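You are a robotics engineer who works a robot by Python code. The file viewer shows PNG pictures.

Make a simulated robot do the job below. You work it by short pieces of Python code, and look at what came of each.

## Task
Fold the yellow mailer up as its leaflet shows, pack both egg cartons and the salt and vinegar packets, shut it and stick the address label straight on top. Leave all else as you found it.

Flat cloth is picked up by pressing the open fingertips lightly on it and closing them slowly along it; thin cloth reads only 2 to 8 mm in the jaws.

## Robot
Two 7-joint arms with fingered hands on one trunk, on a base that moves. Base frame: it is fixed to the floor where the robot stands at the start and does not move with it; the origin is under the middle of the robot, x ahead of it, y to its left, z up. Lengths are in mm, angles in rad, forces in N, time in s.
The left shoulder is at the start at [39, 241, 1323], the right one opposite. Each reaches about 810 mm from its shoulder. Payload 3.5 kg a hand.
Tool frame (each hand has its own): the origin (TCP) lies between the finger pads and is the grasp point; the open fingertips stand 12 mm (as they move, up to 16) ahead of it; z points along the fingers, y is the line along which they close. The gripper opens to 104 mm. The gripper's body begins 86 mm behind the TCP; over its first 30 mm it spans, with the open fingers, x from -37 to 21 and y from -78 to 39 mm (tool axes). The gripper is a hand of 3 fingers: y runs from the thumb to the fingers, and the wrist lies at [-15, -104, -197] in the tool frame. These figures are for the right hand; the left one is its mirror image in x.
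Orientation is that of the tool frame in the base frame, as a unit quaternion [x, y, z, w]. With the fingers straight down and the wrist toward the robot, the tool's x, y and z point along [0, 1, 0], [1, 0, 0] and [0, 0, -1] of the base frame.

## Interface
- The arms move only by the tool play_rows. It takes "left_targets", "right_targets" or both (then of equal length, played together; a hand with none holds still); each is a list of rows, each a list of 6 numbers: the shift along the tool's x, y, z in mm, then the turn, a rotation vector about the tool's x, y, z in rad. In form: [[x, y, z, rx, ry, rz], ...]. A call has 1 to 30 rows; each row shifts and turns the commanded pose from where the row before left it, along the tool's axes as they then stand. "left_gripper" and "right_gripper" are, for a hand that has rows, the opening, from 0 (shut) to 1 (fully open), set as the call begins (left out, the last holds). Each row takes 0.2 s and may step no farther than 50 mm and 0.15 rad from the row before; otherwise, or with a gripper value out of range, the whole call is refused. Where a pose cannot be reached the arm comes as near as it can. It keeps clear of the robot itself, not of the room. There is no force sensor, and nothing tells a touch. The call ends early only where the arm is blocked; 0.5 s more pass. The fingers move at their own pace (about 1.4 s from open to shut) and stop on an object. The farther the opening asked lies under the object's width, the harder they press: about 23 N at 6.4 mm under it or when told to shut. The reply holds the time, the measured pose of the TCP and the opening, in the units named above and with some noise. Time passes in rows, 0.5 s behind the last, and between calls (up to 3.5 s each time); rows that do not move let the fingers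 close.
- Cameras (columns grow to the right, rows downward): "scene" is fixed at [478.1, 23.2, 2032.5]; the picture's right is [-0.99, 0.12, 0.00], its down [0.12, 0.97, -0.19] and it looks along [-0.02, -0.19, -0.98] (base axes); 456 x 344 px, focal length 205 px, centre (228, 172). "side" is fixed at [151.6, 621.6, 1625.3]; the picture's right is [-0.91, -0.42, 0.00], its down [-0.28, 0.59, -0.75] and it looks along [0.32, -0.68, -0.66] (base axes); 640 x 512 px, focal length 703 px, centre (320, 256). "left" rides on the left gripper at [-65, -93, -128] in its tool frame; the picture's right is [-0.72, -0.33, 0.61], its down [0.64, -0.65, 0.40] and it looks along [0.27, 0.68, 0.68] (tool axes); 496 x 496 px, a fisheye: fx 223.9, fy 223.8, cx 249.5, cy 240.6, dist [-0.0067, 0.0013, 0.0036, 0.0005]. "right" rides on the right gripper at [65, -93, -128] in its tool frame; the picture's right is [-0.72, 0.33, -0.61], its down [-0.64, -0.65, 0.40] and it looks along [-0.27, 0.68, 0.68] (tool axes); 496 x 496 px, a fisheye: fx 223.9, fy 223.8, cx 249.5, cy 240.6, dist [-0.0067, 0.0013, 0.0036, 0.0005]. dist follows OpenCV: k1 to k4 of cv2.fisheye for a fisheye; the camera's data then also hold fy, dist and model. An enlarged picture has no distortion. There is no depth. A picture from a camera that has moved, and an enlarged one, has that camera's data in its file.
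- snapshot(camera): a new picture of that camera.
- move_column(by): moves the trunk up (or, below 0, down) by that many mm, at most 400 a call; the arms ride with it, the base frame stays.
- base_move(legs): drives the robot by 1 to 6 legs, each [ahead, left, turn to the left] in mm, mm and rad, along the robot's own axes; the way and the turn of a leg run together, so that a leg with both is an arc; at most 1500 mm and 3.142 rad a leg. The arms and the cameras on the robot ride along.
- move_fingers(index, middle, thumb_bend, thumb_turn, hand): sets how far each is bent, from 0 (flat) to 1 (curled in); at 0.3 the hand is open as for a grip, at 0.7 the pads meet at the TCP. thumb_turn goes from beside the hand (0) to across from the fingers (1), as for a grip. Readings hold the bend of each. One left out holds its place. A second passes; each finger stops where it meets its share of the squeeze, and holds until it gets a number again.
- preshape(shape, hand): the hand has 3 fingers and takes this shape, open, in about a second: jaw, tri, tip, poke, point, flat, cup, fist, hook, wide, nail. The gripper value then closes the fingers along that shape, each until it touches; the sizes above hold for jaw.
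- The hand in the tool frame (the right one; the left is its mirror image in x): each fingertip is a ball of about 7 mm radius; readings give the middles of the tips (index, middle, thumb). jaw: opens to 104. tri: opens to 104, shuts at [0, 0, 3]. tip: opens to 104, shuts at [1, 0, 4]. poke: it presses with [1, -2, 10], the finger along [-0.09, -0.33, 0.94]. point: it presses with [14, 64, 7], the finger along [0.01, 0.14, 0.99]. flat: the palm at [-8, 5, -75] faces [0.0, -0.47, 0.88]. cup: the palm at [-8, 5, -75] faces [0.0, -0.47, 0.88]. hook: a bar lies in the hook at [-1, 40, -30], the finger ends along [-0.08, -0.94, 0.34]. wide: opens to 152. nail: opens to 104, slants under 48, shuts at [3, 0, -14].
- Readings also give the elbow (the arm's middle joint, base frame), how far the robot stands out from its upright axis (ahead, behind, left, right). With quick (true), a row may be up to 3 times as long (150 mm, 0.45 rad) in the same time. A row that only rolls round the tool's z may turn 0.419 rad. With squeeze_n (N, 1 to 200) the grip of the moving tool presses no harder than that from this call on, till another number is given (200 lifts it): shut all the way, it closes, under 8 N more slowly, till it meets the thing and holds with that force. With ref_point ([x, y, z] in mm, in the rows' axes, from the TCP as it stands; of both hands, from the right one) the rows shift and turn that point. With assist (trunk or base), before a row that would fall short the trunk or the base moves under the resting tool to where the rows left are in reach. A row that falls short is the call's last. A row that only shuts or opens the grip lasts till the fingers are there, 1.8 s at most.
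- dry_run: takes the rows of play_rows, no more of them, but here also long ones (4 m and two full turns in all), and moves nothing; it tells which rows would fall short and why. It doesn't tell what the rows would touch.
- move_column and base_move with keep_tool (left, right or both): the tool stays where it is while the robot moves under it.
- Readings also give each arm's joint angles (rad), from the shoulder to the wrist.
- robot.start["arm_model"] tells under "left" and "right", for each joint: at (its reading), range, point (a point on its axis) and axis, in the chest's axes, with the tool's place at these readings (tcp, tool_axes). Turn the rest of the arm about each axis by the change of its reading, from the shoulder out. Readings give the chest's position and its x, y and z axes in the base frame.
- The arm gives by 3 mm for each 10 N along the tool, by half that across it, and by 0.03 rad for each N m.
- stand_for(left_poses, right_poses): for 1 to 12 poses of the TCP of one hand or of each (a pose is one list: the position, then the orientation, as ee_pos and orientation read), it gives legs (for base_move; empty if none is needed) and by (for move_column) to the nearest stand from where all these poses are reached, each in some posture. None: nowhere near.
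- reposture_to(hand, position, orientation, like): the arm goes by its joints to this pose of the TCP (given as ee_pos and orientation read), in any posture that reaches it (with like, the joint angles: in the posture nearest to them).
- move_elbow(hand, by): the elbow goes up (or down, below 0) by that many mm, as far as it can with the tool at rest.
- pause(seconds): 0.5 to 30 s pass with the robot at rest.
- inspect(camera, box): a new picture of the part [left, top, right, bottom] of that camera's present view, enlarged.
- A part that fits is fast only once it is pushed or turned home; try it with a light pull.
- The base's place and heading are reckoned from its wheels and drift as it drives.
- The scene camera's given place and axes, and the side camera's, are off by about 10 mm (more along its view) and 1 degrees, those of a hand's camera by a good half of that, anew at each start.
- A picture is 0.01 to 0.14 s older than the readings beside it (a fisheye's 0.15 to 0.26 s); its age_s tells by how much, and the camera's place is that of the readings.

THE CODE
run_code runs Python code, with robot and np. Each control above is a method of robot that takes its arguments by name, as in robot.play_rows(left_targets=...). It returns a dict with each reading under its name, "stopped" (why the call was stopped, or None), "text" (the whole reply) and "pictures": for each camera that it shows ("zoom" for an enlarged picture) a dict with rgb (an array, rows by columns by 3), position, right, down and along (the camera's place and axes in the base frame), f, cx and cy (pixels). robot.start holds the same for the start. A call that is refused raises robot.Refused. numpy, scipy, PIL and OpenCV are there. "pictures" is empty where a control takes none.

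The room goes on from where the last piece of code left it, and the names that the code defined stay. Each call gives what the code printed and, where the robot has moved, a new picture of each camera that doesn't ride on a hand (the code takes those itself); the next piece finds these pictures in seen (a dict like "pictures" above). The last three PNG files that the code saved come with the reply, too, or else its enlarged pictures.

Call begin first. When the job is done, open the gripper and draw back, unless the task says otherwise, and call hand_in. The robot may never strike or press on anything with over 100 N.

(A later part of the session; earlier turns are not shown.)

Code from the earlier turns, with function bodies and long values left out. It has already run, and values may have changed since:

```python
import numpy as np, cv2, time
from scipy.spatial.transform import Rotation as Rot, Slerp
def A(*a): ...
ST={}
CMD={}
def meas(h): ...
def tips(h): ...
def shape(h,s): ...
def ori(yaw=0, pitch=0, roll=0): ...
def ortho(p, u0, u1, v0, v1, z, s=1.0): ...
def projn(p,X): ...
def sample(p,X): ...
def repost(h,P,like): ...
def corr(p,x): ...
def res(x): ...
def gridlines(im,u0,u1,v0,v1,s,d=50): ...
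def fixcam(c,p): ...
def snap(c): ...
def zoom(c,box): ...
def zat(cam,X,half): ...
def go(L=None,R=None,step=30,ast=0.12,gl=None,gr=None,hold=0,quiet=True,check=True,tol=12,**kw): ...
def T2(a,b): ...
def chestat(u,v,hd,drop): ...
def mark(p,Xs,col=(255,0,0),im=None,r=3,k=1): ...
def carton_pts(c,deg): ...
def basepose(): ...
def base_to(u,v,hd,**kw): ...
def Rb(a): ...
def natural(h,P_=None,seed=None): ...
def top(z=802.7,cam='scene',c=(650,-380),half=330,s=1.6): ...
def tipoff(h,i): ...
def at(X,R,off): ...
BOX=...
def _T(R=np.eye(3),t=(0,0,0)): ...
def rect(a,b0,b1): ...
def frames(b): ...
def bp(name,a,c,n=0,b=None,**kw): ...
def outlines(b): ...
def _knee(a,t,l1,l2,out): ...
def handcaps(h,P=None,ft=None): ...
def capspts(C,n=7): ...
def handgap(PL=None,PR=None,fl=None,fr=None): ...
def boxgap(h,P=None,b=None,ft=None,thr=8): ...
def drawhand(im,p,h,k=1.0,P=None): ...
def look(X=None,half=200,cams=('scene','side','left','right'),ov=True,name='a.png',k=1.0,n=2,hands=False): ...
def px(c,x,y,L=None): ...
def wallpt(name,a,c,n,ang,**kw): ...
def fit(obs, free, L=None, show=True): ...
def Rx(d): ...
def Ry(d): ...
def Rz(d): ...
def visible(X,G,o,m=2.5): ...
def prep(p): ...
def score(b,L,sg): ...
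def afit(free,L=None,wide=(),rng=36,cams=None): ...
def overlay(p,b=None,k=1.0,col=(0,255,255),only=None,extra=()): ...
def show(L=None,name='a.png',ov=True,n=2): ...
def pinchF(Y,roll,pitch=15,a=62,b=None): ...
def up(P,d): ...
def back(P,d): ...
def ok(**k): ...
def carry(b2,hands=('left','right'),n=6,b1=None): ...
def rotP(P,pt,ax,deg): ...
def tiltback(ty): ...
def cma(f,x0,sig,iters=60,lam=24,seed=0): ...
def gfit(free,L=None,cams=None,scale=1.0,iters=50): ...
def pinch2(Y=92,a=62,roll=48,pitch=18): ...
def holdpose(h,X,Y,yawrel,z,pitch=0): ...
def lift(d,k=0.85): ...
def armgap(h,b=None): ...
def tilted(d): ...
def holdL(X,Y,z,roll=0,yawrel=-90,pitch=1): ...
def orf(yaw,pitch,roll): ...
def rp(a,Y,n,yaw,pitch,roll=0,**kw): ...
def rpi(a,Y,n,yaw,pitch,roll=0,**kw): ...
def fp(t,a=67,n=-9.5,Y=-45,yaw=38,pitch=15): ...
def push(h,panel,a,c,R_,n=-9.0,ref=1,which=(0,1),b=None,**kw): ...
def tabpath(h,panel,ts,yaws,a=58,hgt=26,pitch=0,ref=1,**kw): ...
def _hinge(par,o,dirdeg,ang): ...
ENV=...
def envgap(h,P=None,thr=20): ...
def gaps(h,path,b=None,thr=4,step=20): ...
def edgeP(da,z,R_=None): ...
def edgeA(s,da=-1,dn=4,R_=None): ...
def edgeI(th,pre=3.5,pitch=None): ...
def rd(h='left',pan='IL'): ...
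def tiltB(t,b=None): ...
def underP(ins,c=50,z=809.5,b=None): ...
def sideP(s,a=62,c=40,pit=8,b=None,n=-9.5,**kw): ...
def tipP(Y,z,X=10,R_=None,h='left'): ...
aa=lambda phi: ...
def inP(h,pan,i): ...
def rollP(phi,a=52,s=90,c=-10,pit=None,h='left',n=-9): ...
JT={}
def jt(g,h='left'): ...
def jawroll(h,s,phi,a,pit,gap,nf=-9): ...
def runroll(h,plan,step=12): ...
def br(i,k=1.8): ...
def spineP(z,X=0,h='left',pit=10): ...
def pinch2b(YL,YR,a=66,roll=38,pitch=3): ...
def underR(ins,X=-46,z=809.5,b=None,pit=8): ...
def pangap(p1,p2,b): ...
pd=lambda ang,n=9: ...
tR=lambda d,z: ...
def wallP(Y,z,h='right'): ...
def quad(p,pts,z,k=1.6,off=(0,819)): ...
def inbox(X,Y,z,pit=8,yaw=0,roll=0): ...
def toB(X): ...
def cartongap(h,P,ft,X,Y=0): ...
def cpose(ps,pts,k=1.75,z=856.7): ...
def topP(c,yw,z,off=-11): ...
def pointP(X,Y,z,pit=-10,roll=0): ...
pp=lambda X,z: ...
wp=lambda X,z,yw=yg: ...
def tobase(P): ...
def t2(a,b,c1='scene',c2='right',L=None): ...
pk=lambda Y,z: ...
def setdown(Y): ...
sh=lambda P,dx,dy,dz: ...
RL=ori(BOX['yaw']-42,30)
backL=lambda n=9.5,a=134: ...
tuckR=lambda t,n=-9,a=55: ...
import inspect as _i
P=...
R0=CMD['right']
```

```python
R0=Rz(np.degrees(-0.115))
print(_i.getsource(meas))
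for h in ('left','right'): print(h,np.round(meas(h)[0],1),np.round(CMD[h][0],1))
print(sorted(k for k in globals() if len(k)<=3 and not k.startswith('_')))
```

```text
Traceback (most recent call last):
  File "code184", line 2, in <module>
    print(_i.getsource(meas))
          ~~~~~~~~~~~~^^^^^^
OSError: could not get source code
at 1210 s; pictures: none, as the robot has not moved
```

```python
for h in ('left','right'): print(h,np.round(meas(h)[0],1),np.round(CMD[h][0],1),np.degrees(Rot.from_matrix(meas(h)[1].T@CMD[h][1]).magnitude()).round(2))
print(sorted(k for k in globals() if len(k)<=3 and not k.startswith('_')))
used=set()
import types
for k,f in list(globals().items()):
    if isinstance(f,types.FunctionType):
        st=[f.__code__]
        while st:
            c=st.pop(); used|=set(c.co_names); st+=[x for x in c.co_consts if isinstance(x,types.CodeType)]
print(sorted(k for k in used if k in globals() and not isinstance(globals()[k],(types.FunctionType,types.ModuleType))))
```

```text
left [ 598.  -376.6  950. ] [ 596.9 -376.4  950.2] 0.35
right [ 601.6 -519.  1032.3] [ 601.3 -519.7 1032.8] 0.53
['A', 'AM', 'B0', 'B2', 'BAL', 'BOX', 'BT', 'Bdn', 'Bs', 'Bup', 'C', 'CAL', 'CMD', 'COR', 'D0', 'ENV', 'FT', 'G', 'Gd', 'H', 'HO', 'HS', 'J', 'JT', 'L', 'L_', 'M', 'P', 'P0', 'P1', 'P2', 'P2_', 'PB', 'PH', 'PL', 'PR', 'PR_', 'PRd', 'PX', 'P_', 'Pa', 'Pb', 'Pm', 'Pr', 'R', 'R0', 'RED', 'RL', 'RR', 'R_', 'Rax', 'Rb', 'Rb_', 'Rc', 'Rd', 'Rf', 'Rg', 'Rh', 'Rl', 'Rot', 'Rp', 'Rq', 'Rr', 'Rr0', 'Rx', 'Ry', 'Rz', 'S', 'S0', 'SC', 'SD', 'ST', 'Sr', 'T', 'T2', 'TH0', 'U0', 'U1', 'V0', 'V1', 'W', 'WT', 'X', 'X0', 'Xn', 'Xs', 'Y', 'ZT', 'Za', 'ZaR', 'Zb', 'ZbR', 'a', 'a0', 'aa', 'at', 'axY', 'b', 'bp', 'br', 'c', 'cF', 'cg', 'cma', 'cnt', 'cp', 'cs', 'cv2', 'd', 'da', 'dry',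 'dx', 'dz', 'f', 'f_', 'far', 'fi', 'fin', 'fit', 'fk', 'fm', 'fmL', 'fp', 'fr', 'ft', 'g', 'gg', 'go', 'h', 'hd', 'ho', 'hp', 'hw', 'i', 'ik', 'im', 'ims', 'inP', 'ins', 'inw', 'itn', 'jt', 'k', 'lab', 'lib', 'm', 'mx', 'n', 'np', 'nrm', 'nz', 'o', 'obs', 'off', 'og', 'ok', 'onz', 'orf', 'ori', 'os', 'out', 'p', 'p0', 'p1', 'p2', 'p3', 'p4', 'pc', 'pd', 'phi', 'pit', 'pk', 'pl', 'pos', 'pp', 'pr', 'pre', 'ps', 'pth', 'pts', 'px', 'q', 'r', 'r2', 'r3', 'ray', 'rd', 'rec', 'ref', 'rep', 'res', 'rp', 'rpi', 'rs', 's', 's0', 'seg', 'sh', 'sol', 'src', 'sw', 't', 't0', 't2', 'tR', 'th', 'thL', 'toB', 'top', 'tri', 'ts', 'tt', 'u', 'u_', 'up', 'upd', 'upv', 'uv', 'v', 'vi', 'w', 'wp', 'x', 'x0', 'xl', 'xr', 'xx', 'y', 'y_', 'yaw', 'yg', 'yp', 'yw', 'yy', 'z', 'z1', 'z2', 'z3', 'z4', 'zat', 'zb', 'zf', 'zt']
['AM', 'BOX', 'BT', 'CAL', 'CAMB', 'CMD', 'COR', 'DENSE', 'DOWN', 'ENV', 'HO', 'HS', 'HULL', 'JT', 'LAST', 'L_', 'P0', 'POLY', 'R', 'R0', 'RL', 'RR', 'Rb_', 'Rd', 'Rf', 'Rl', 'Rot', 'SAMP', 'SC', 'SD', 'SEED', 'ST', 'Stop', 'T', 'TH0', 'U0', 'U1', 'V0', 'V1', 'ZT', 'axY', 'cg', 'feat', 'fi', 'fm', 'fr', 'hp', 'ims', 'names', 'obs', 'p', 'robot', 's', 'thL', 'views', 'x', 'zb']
at 1210 s; pictures: none, as the robot has not moved
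```

```python
RL=ori(BOX['yaw']-48,30)
Pq=push('left','LID',108,-74,RL,n=11,LID=17)
print(np.round(Pq[0]),np.round(CMD['left'][0]),np.round(ST['left_fingertips'],1))
go(L=Pq,step=10)
L=look(A(640,-355,930),230)
BOX.update(LID=14,T=35)
gfit('u v yaw LID T',scale=2.0); gfit('u v yaw LID T',scale=1.0)
show()
print([inP('left','LID',i) for i in range(3)],[inP('right','T',i) for i in range(3)])
```

```text
[ 609. -380.  918.] [ 597. -376.  950.] [[-10.5  92.9 -20.9]
 [ 11.4 106.1 -19.9]
 [-40.5  55.6 -47.3]]
{'u': 617.2, 'v': -360.5, 'yaw': -9.0, 'LID': 16.7, 'T': 42.0} 385
{'u': 617.1, 'v': -360.6, 'yaw': -9.0, 'LID': 16.6, 'T': 42.3} 385
[array([107.3, -78.7,  37.4]), array([109.3, -74.4,  14.1]), array([120.1, -64.4,  88.6])] [array([ 72. , -73.9,  -4.3]), array([ 52.3, -64.9, -16.9]), array([ 104.5, -114.9,    7.7])]
at 1212 s; pictures: scene, side, a.png
```

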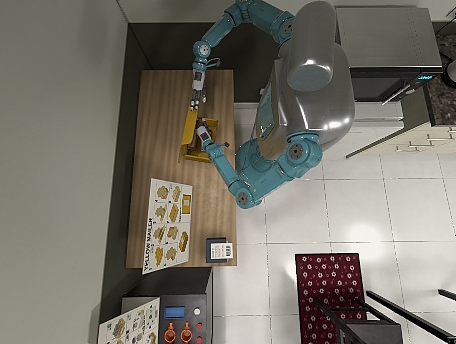

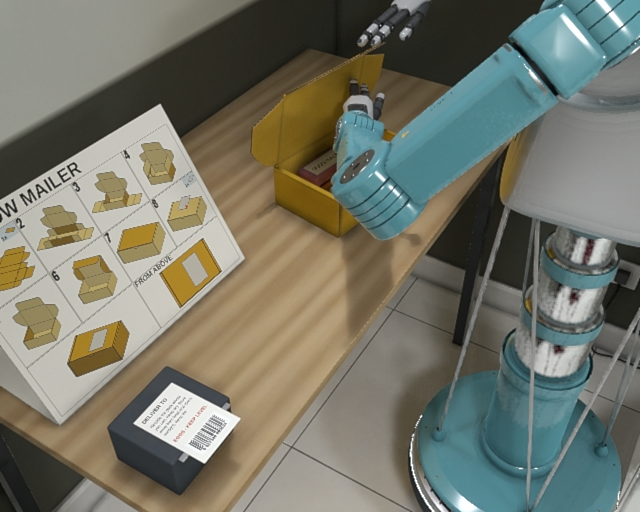

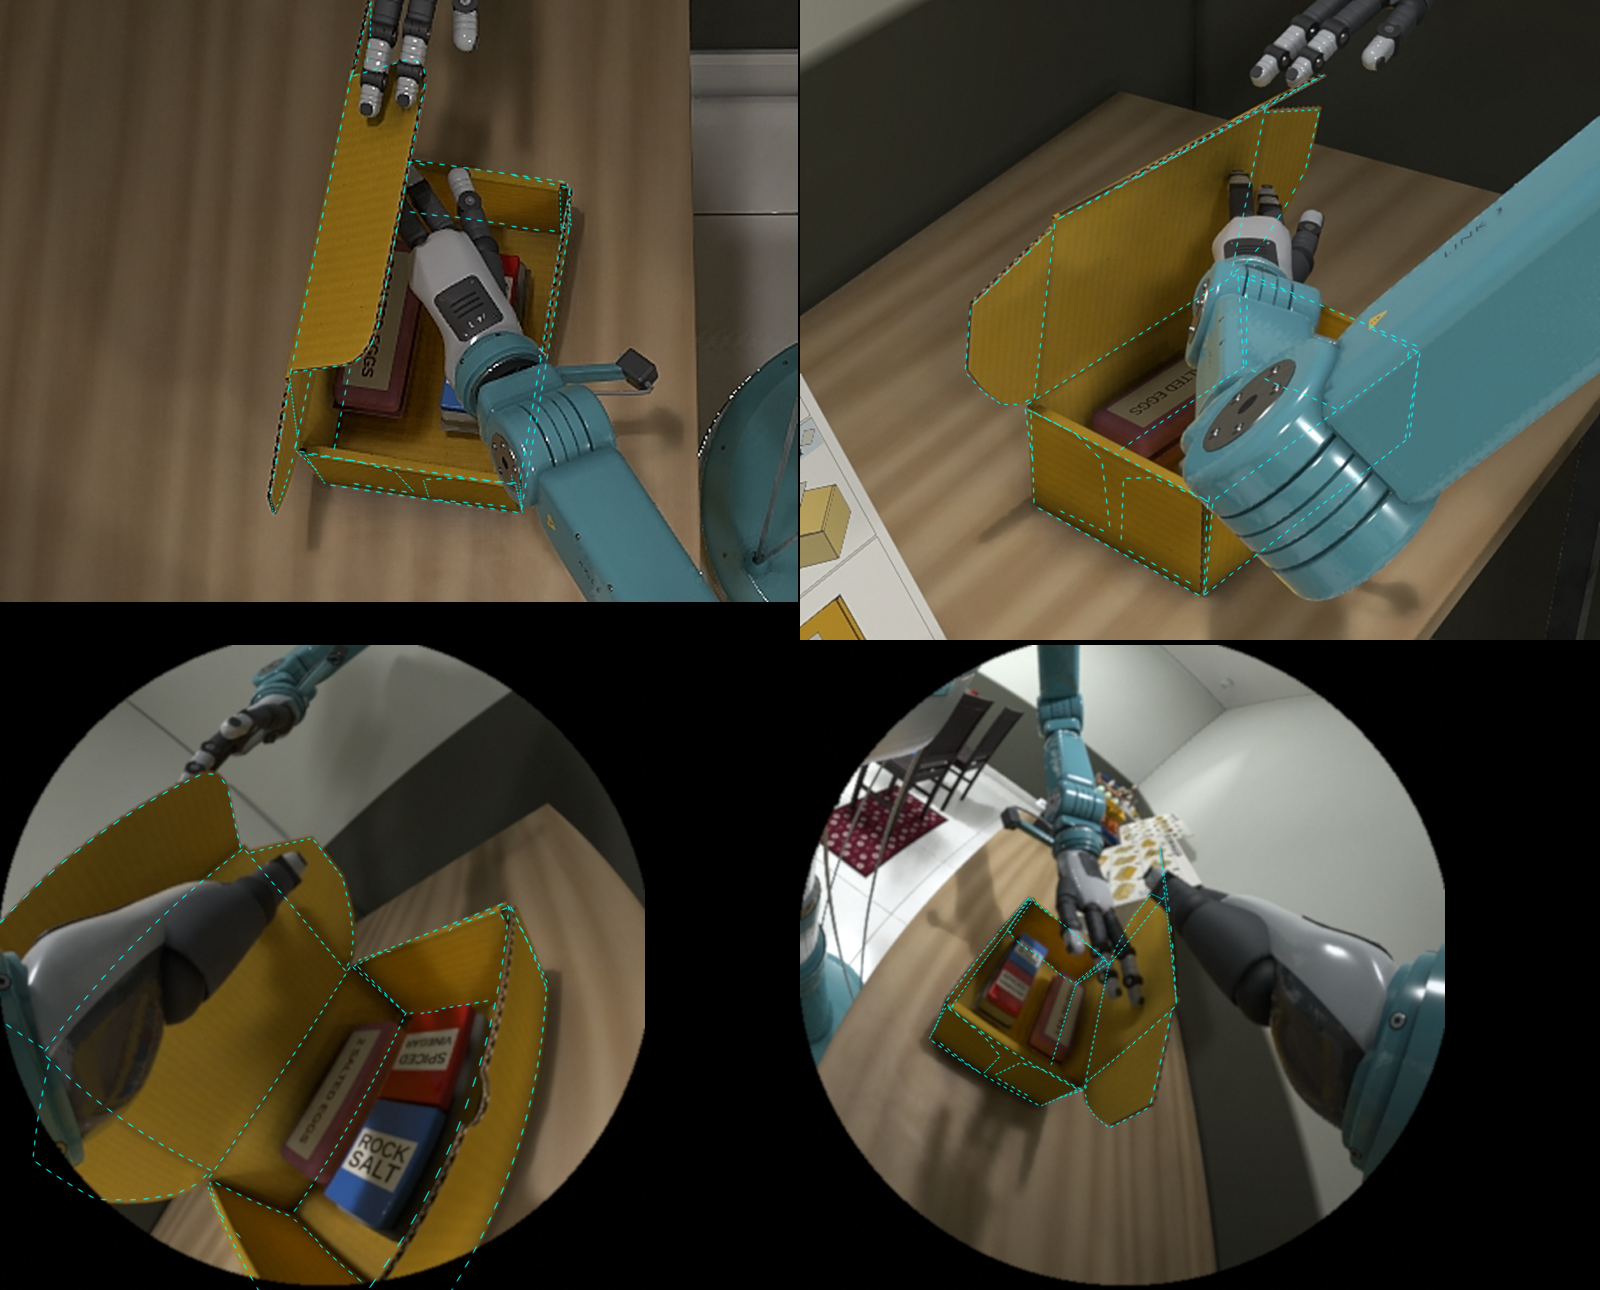

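```python
BOX['LID']=18
pathq=[tuckR(t,-6,a) for t,a in ((45,70),(52,68),(60,66),(68,63),(76,60),(83,58))]
print(gaps('left',[CMD['left']],dict(BOX,T=85),thr=8))
go(R=pathq,step=8)
print(np.round(meas('right')[0]-CMD['right'][0],1),np.round(meas('left')[0]-CMD['left'][0],1))
L=look(A(640,-355,930),230)
BOX.update(LID=21,T=76,u=BOX['u']+4)
gfit('u v yaw LID T',scale=2.0); gfit('u v yaw LID T',scale=1.0)
show()
print([inP('left','LID',i) for i in range(3)],[inP('right','T',i) for i in range(3)])
```

```text
{('LID', 'middle2'): 1}
[-1.7  0.1  2.1] [1.4 0.4 0.9]
{'u': 628.9, 'v': -362.1, 'yaw': -4.5, 'LID': 21.7, 'T': 71.2} 382
{'u': 628.9, 'v': -362.1, 'yaw': -4.5, 'LID': 21.7, 'T': 71.2} 382
[array([115. , -82.3,  42. ]), array([113.1, -77.4,  17.8]), array([132.1, -63. ,  91.5])] [array([ 72.7, -76.9,  -3.9]), array([ 46.6, -68. ,  -7.5]), array([ 106.5, -116.6,  -14. ])]
at 1214 s; pictures: scene, side, a.png
```

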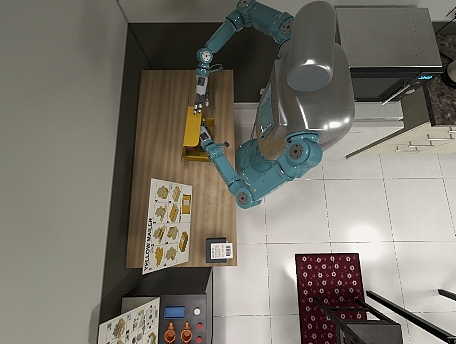

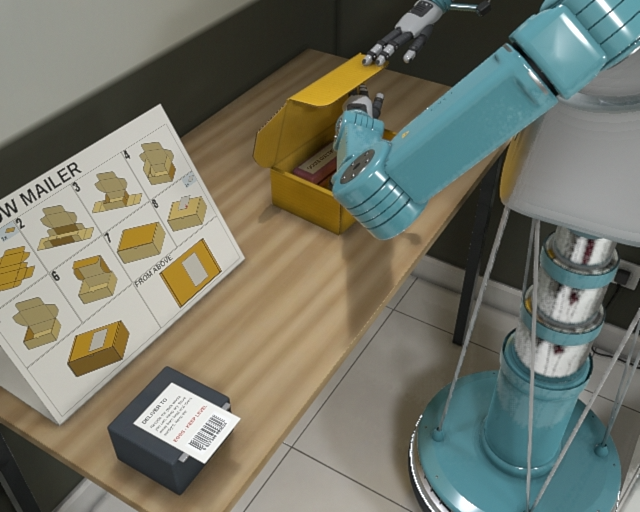

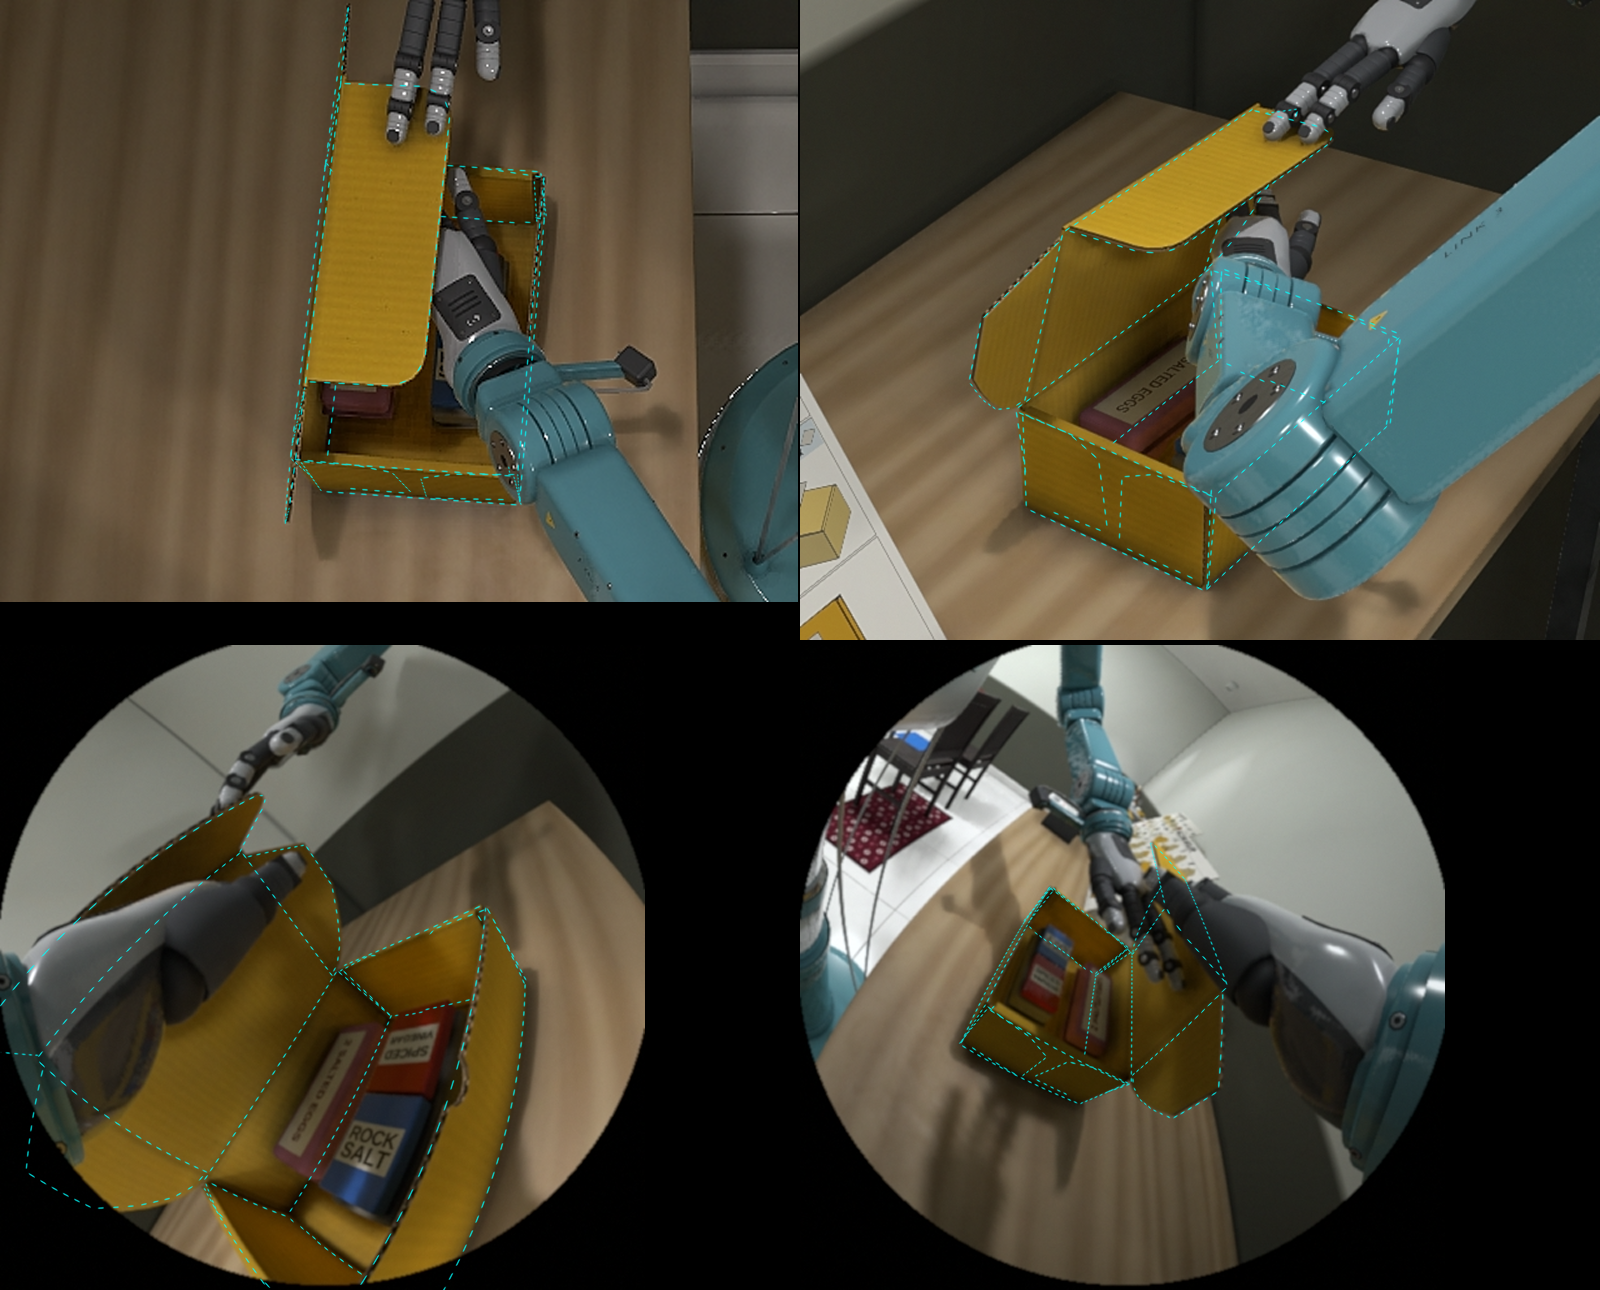

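```python
def about(Pz,panel,ang,frac=1.0,h='right',i=0):
    # fingertip i follows the rotation about the panel's hinge; orientation turns by frac of it
    Gz=frames(BOX)[panel]; o_=Gz[:3,3]
    G2=frames(dict(BOX,**{panel:BOX[panel]+ang}))[panel]; dR=G2[:3,:3]@Gz[:3,:3].T
    ftz=np.array(ST[h+'_fingertips'])[i]; tipw=Pz[0]+Pz[1]@ftz
    Rn=Rot.from_rotvec(Rot.from_matrix(dR).as_rotvec()*frac).as_matrix()@Pz[1]
    return at(o_+dR@(tipw-o_),Rn,ftz)
RL=ori(BOX['yaw']-48,32)
Pq=push('left','LID',84,-74,RL,n=15)
print(np.round(Pq[0]),gaps('left',[Pq],dict(BOX,T=103),thr=10),ok(L=Pq))
for fr_ in (1,.6):
    pathq=[about(CMD['right'],'T',a_,fr_) for a_ in (8,16,24,30)]
    print(fr_,np.round(pathq[-1][0]),boxgap('right',pathq[-1],dict(BOX,T=101),thr=8),ok(R=pathq),handgap(Pq,pathq[-1]))
```

```text
[ 617. -384.  889.] {('LID', 'middle2'): 6, ('T', 'palm'): -7} ok
1 [ 624. -525.  961.] [('T', 'index2', -9)] ok (25, 'index1', 'index2')
0.6 [ 615. -524.  957.] [('T', 'index2', -9)] ok (25, 'index1', 'middle2')
at 1214 s; pictures: scene, side
```

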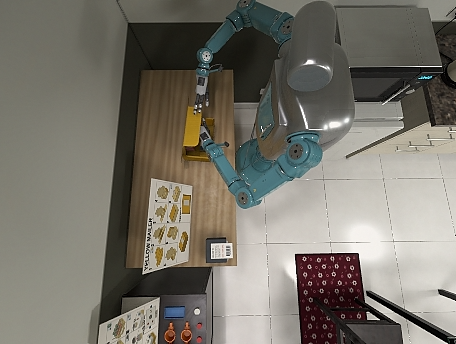

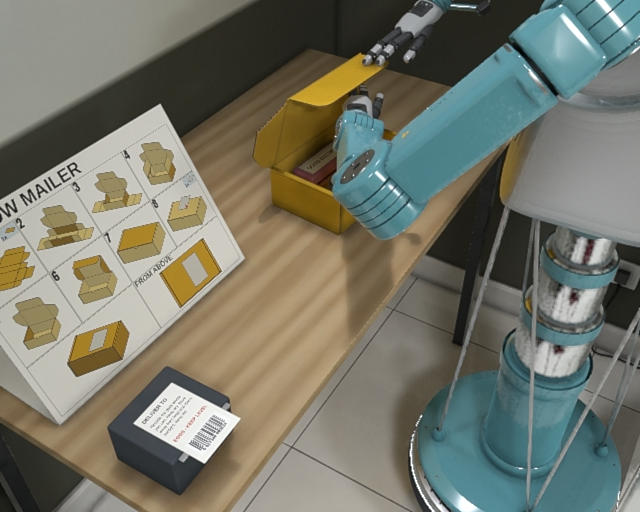

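```python
Pq=(CMD['left'][0]+A(-75,30,10),CMD['left'][1])
print(gaps('left',[Pq],BOX,thr=10),ok(L=Pq))
go(L=Pq,step=15)
L=look(A(640,-355,930),230,cams=('scene','side','right'))
gfit('u v yaw LID T',scale=1.5)
print(boxgap('left',Pq,dict(BOX,T=103,LID=35),thr=15))
pathq=[about(CMD['right'],'T',a_,.9) for a_ in (6,12,18)]
go(R=pathq,step=8)
L=look(A(640,-355,930),230)
BOX.update(T=BOX['T']+16)
gfit('u v yaw LID T',scale=2.0); gfit('u v yaw LID T',scale=1.0)
show()
print([inP('right','T',i) for i in range(3)])
```

```text
{} ok
{'u': 628.6, 'v': -362.2, 'yaw': -4.7, 'LID': 22.8, 'T': 71.7} 330
[('T', 'middle2', 9)]
{'u': 628.2, 'v': -362.4, 'yaw': -4.5, 'LID': 21.1, 'T': 89.4} 422
{'u': 628.2, 'v': -362.4, 'yaw': -4.4, 'LID': 21.4, 'T': 88.3} 423
[array([ 69.6, -74.7,  -7.1]), array([ 45.3, -66.9,  -6.6]), array([ 106.6, -113.8,  -14.2])]
at 1218 s; pictures: scene, side, a.png
```

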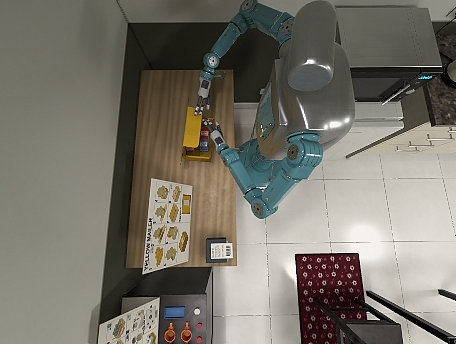

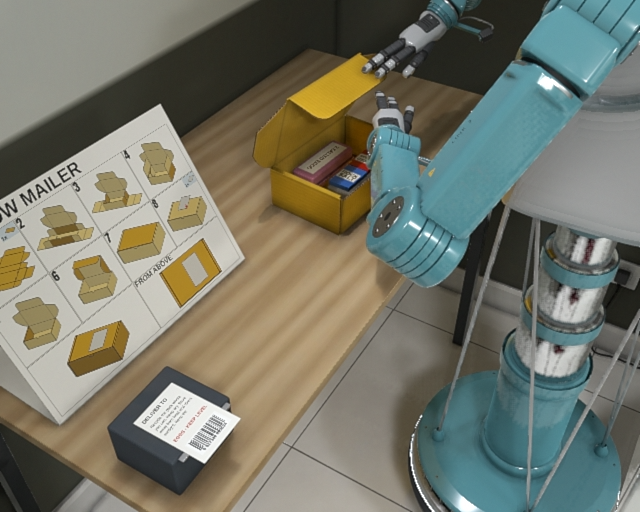

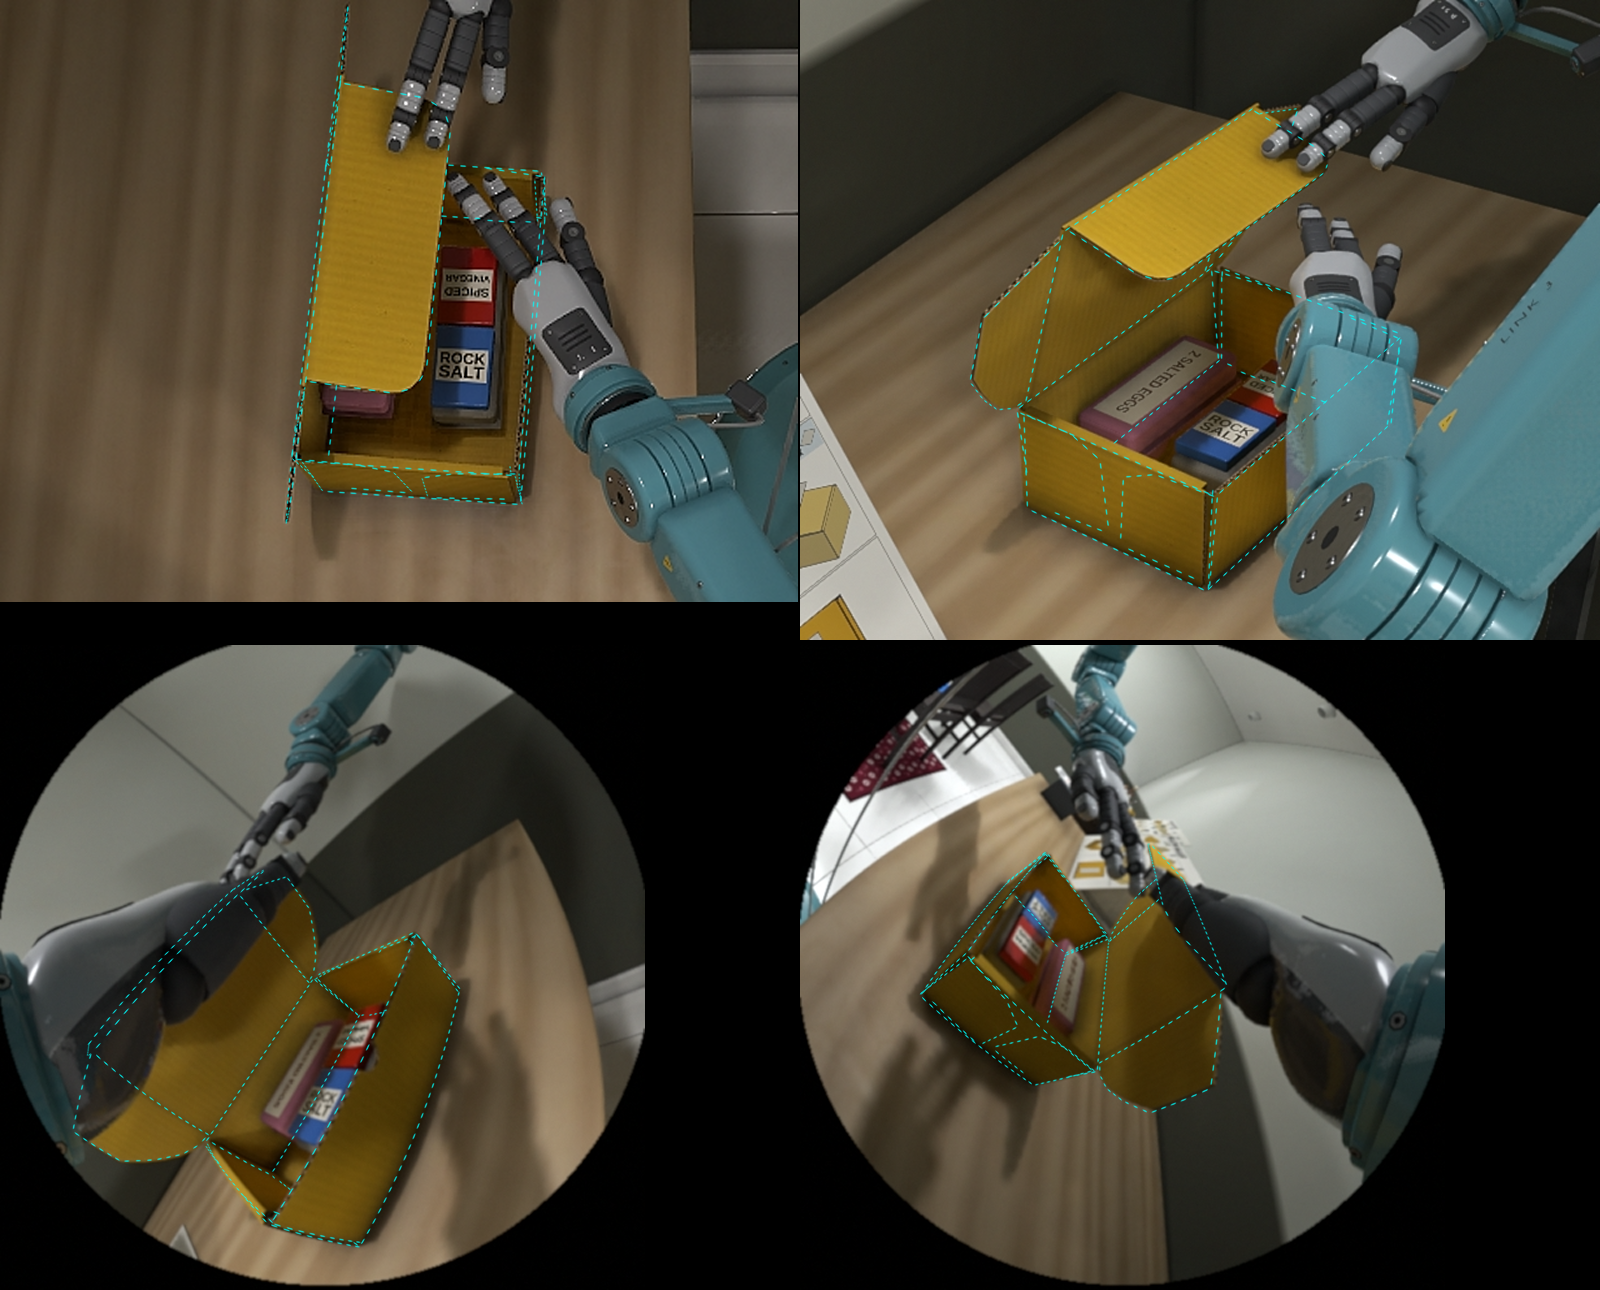

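```python
go(R=[about(CMD['right'],'T',a_,.9) for a_ in (4,8)],step=8,hold=2)
BOX['T']+=8
pathq=[about(CMD['right'],'T',-a_,.9) for a_ in (10,20,30,38)]
pathq.append((pathq[-1][0]+A(0,-20,25),pathq[-1][1]))
go(R=pathq,step=12)
L=look(A(640,-355,930),230)
BOX.update(T=66,LID=12)
gfit('u v yaw LID T',scale=2.5); gfit('u v yaw LID T DL DR F',scale=1.0)
show()
```

```text
{'u': 628.0, 'v': -362.6, 'yaw': -4.7, 'LID': 12.3, 'T': 65.0} 431
{'u': 628.3, 'v': -362.5, 'yaw': -4.6, 'LID': 11.7, 'T': 67.6, 'DL': 2.9, 'DR': 2.8, 'F': 87.6} 443
at 1222 s; pictures: scene, side, a.png
```

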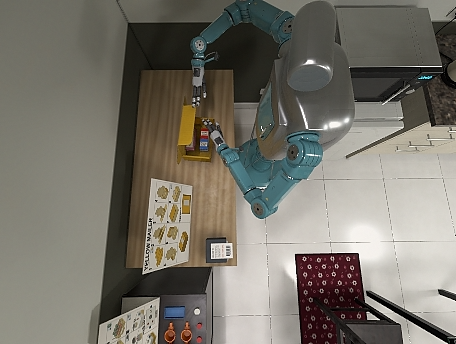

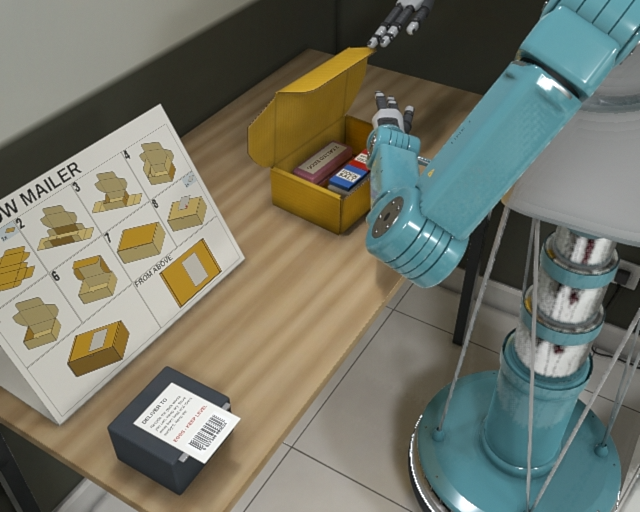

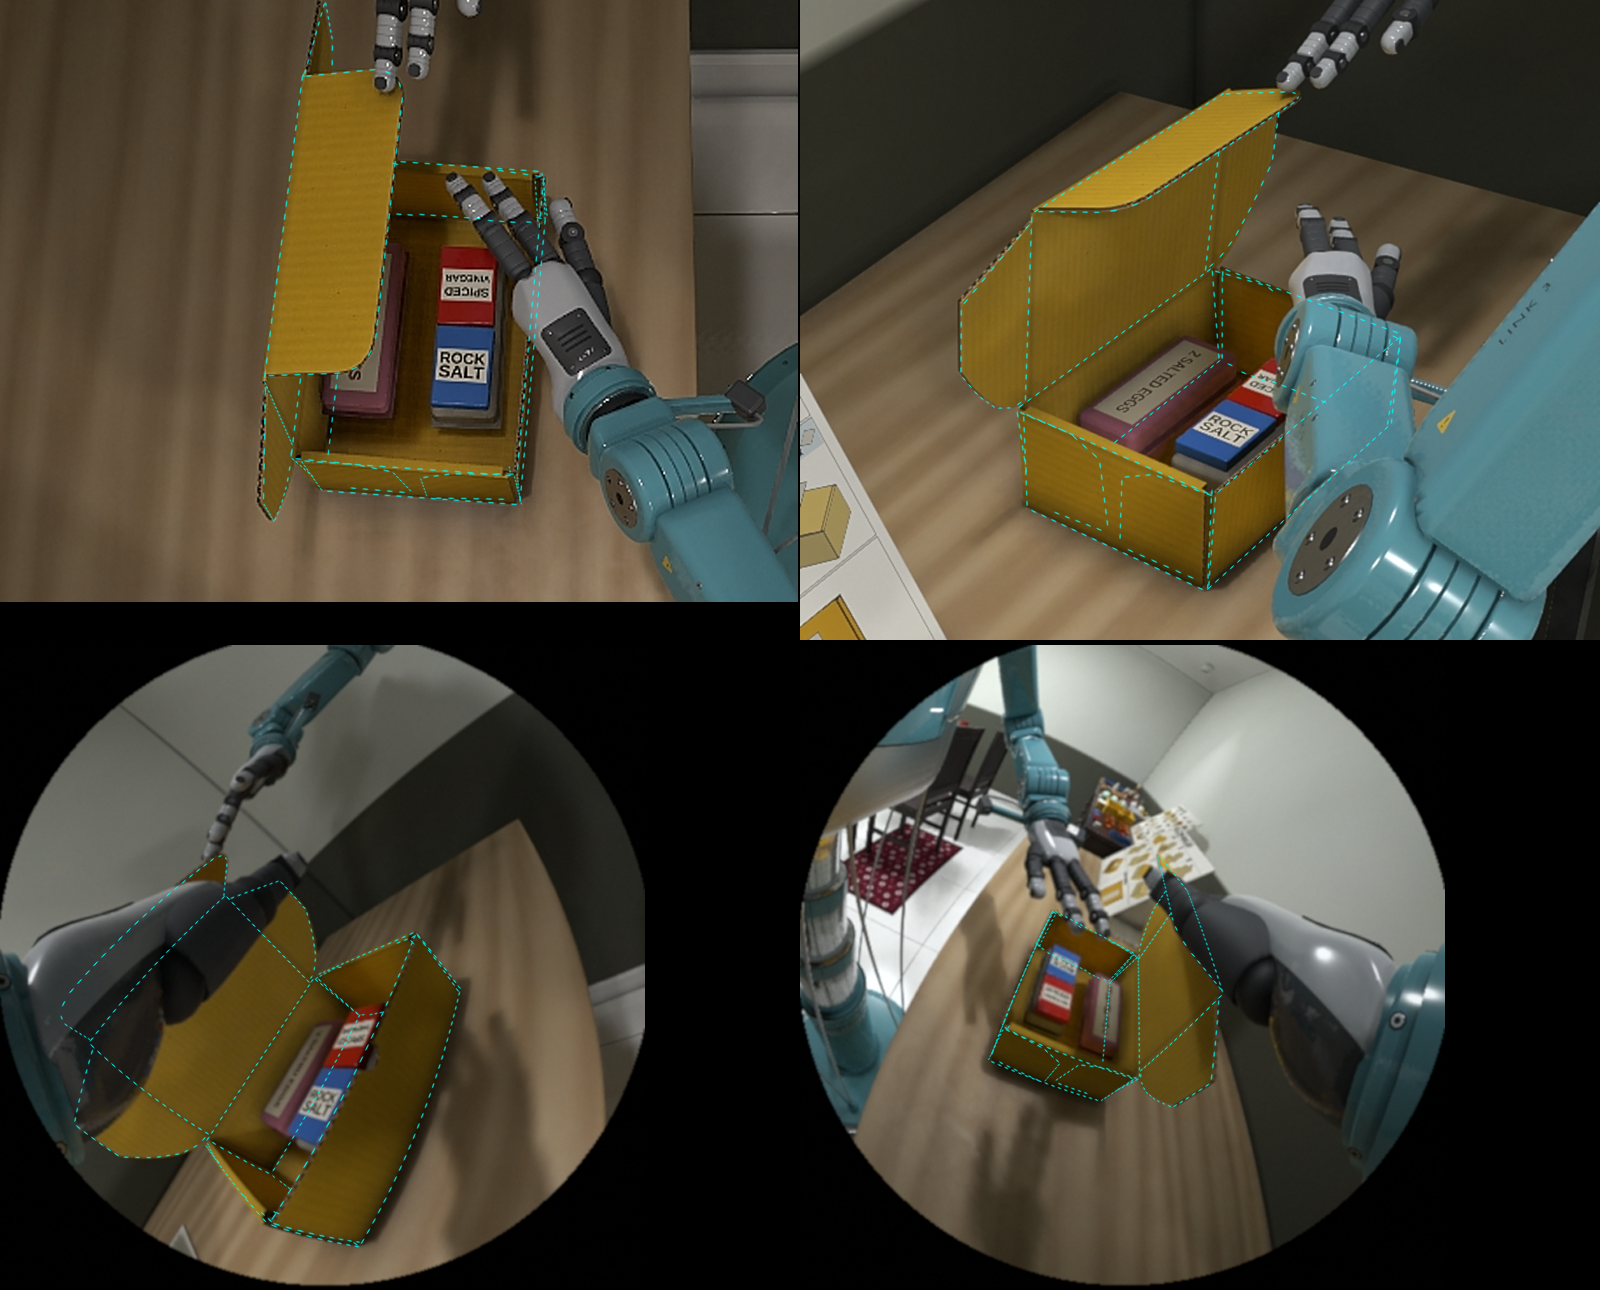

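```python
BOX.update(DL=1,DR=1,T=66.5,LID=12,F=87.3)
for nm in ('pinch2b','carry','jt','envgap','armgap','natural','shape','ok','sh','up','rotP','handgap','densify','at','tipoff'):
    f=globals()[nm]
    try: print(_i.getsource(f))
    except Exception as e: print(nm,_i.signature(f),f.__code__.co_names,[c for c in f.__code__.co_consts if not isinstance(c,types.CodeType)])
print(ENV)
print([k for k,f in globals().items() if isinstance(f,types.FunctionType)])
```

```text
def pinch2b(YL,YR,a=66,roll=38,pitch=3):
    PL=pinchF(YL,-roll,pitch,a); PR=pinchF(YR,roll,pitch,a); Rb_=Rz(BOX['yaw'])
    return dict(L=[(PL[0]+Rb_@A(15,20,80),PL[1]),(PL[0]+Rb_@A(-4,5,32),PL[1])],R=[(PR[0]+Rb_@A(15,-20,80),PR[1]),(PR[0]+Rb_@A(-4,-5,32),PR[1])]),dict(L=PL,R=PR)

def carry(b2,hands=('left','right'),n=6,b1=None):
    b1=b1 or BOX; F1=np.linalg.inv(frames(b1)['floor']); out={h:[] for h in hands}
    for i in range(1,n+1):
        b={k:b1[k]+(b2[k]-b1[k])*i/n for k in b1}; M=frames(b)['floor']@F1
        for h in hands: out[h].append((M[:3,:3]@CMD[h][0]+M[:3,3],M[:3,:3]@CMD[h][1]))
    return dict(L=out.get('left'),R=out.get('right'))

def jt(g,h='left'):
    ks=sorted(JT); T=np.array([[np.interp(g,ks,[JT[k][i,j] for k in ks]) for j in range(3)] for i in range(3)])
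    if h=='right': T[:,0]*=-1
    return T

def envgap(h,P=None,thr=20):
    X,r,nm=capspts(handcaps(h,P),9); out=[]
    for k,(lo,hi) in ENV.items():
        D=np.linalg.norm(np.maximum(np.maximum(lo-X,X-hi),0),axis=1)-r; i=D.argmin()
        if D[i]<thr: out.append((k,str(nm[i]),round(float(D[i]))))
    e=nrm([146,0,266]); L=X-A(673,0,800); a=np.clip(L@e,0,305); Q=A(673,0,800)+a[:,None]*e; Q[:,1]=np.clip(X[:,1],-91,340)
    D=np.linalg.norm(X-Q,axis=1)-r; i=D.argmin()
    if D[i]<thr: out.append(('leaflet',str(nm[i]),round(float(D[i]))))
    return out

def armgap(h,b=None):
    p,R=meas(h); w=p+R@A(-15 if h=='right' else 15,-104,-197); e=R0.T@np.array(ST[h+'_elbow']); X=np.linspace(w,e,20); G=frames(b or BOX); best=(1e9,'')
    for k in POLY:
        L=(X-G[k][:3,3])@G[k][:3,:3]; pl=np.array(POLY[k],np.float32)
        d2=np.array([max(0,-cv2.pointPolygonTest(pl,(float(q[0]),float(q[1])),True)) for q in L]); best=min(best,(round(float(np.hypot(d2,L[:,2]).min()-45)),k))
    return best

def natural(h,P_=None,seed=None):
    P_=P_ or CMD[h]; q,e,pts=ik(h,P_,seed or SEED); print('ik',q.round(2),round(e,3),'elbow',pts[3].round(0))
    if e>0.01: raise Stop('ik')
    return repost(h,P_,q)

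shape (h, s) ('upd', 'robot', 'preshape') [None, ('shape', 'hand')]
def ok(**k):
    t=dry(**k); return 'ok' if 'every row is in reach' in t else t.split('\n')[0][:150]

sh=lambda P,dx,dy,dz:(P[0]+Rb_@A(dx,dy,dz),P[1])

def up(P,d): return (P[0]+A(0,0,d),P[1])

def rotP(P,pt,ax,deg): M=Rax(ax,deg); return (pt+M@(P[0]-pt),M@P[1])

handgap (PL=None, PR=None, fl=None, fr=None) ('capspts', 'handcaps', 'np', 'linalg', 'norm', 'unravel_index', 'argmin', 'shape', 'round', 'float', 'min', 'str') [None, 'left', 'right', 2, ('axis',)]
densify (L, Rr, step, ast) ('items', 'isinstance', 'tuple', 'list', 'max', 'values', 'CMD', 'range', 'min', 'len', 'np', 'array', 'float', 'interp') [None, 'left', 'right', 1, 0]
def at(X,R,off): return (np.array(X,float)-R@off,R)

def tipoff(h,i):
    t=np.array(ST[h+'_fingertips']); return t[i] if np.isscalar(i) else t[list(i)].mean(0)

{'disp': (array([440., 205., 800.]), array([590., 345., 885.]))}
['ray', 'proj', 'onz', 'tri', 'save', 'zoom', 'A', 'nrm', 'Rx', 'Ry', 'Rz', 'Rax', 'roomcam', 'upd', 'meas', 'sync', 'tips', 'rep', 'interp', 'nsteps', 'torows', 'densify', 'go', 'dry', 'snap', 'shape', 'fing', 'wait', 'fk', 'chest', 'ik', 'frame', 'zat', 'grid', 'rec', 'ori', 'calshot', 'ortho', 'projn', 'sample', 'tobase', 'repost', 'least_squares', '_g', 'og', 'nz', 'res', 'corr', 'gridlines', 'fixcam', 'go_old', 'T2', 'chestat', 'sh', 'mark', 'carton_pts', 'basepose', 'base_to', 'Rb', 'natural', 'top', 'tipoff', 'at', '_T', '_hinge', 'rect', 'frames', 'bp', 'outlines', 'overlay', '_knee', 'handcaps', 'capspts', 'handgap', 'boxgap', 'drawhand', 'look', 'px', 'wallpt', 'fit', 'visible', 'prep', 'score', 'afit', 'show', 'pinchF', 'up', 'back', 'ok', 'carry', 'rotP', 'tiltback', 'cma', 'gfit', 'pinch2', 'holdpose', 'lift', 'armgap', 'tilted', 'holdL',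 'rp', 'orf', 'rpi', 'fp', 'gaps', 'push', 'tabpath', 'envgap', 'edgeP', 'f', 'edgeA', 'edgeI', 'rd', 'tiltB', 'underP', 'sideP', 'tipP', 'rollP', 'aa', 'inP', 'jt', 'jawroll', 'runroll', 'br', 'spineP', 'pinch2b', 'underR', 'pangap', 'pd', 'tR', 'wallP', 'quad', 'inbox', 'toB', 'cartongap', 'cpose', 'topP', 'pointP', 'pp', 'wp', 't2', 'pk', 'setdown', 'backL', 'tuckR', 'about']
at 1222 s; pictures: none, as the robot has not moved
```

```python
Rb_=Rz(BOX['yaw'])
print(JT.keys(), jt(.4,'left').round(1), jt(.1,'left').round(1))
def wallpinch(h,z,X=-42,pit=10,dY=0):
    sg=1 if h=='left' else -1; p_=bp('floor',X,(119.5+dY)*sg); return at(A(p_[0],p_[1],z),ori(BOX['yaw']-90*sg,pit),A(0,0,3))
for h in ('left','right'):
    for z in (960,900,872):
        Pq=wallpinch(h,z); print(h,z,np.round(Pq[0]),boxgap(h,Pq,BOX,jt(.38,h),thr=20),envgap(h,Pq),ok(**{h[0].upper():Pq}))
print(handgap(wallpinch('left',872),wallpinch('right',872),jt(.38,'left'),jt(.38,'right')))
pl_=[(CMD['left'][0]+A(-25,60,30),CMD['left'][1]),wallpinch('left',965,-60)]
pr_=[(CMD['right'][0]+A(-30,-30,0),CMD['right'][1]),wallpinch('right',975,-70,dY=30)]
print(gaps('left',pl_,BOX,thr=15),gaps('right',pr_,BOX,thr=15),ok(L=pl_,R=pr_))
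```

```text
dict_keys([0.1, 0.3, 0.5, 0.75, 1.0]) [[ -5.8  27.6   4.2]
 [ 10.8  28.    3.9]
 [  0.7 -28.7   3.1]] [[ -5.5  12.2   4.4]
 [ 11.5  12.1   2.7]
 [ -0.8 -13.1   3.3]]
left 960 [ 596. -239.  963.] [('T', 'palm', 18)] [] ok
left 900 [ 596. -239.  903.] [('FL', 'thumb', 17), ('SL', 'thumb', 16), ('PL', 'thumb', 16), ('IL', 'index2', 19)] [] ok
left 872 [ 596. -239.  875.] [('FL', 'thumb', 13), ('SL', 'thumb', 13), ('PL', 'index2', 15), ('IL', 'index2', 13)] [] ok
right 960 [ 577. -479.  963.] [('T', 'palm', 18)] [] ok
right 900 [ 577. -479.  903.] [('FR', 'thumb', 15), ('SR', 'thumb', 15), ('PR', 'thumb', 15)] [] ok
right 872 [ 577. -479.  875.] [('FR', 'thumb', 12), ('SR', 'thumb', 12), ('PR', 'index2', 17), ('IR', 'index2', 14)] [] ok
(124, 'middle1', 'middle1')
{} {('T', 'middle2'): 1} ok
at 1222 s; pictures: scene, side
```

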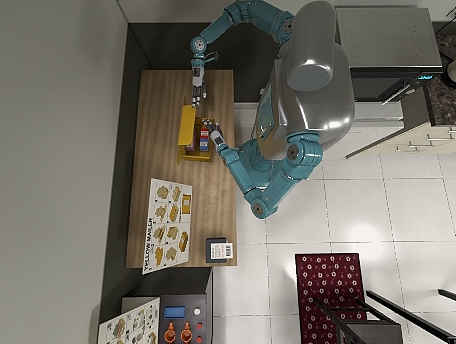

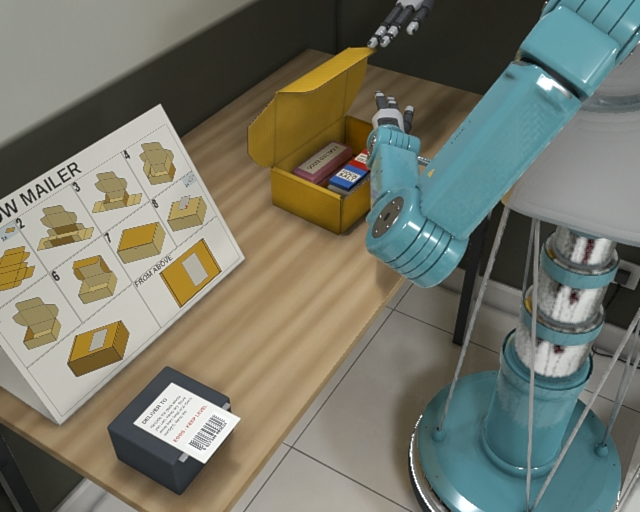

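```python
pr_=[(CMD['right'][0]+A(-25,-40,15),CMD['right'][1]),(CMD['right'][0]+A(-45,-75,5),CMD['right'][1]),wallpinch('right',975,-70,dY=50)]
pl_=[(CMD['left'][0]+A(-25,60,30),CMD['left'][1]),(CMD['left'][0]+A(-25,90,40),CMD['left'][1]),wallpinch('left',975,-70,dY=50)]
print(gaps('left',pl_,BOX,thr=15),gaps('right',pr_,BOX,thr=15))
go(L=pl_,R=pr_,step=25)
shape('left','jaw');shape('right','jaw')
go(L=CMD['left'],R=CMD['right'],gl=.3,gr=.3,hold=5)
go(L=wallpinch('left',915,-45),R=wallpinch('right',915,-45),step=25)
L=look(A(620,-360,880),200,hands=True)
print(toB(tips('left')[0]).round(),toB(tips('left')[2]).round(),toB(tips('right')[0]).round(),toB(tips('right')[2]).round())
```

```text
{} {('T', 'middle2'): 6}
[-50.  96. 116.] [-43. 142. 108.] [-51. -97. 115.] [ -44. -142.  109.]
at 1231 s; pictures: scene, side, a.png
```

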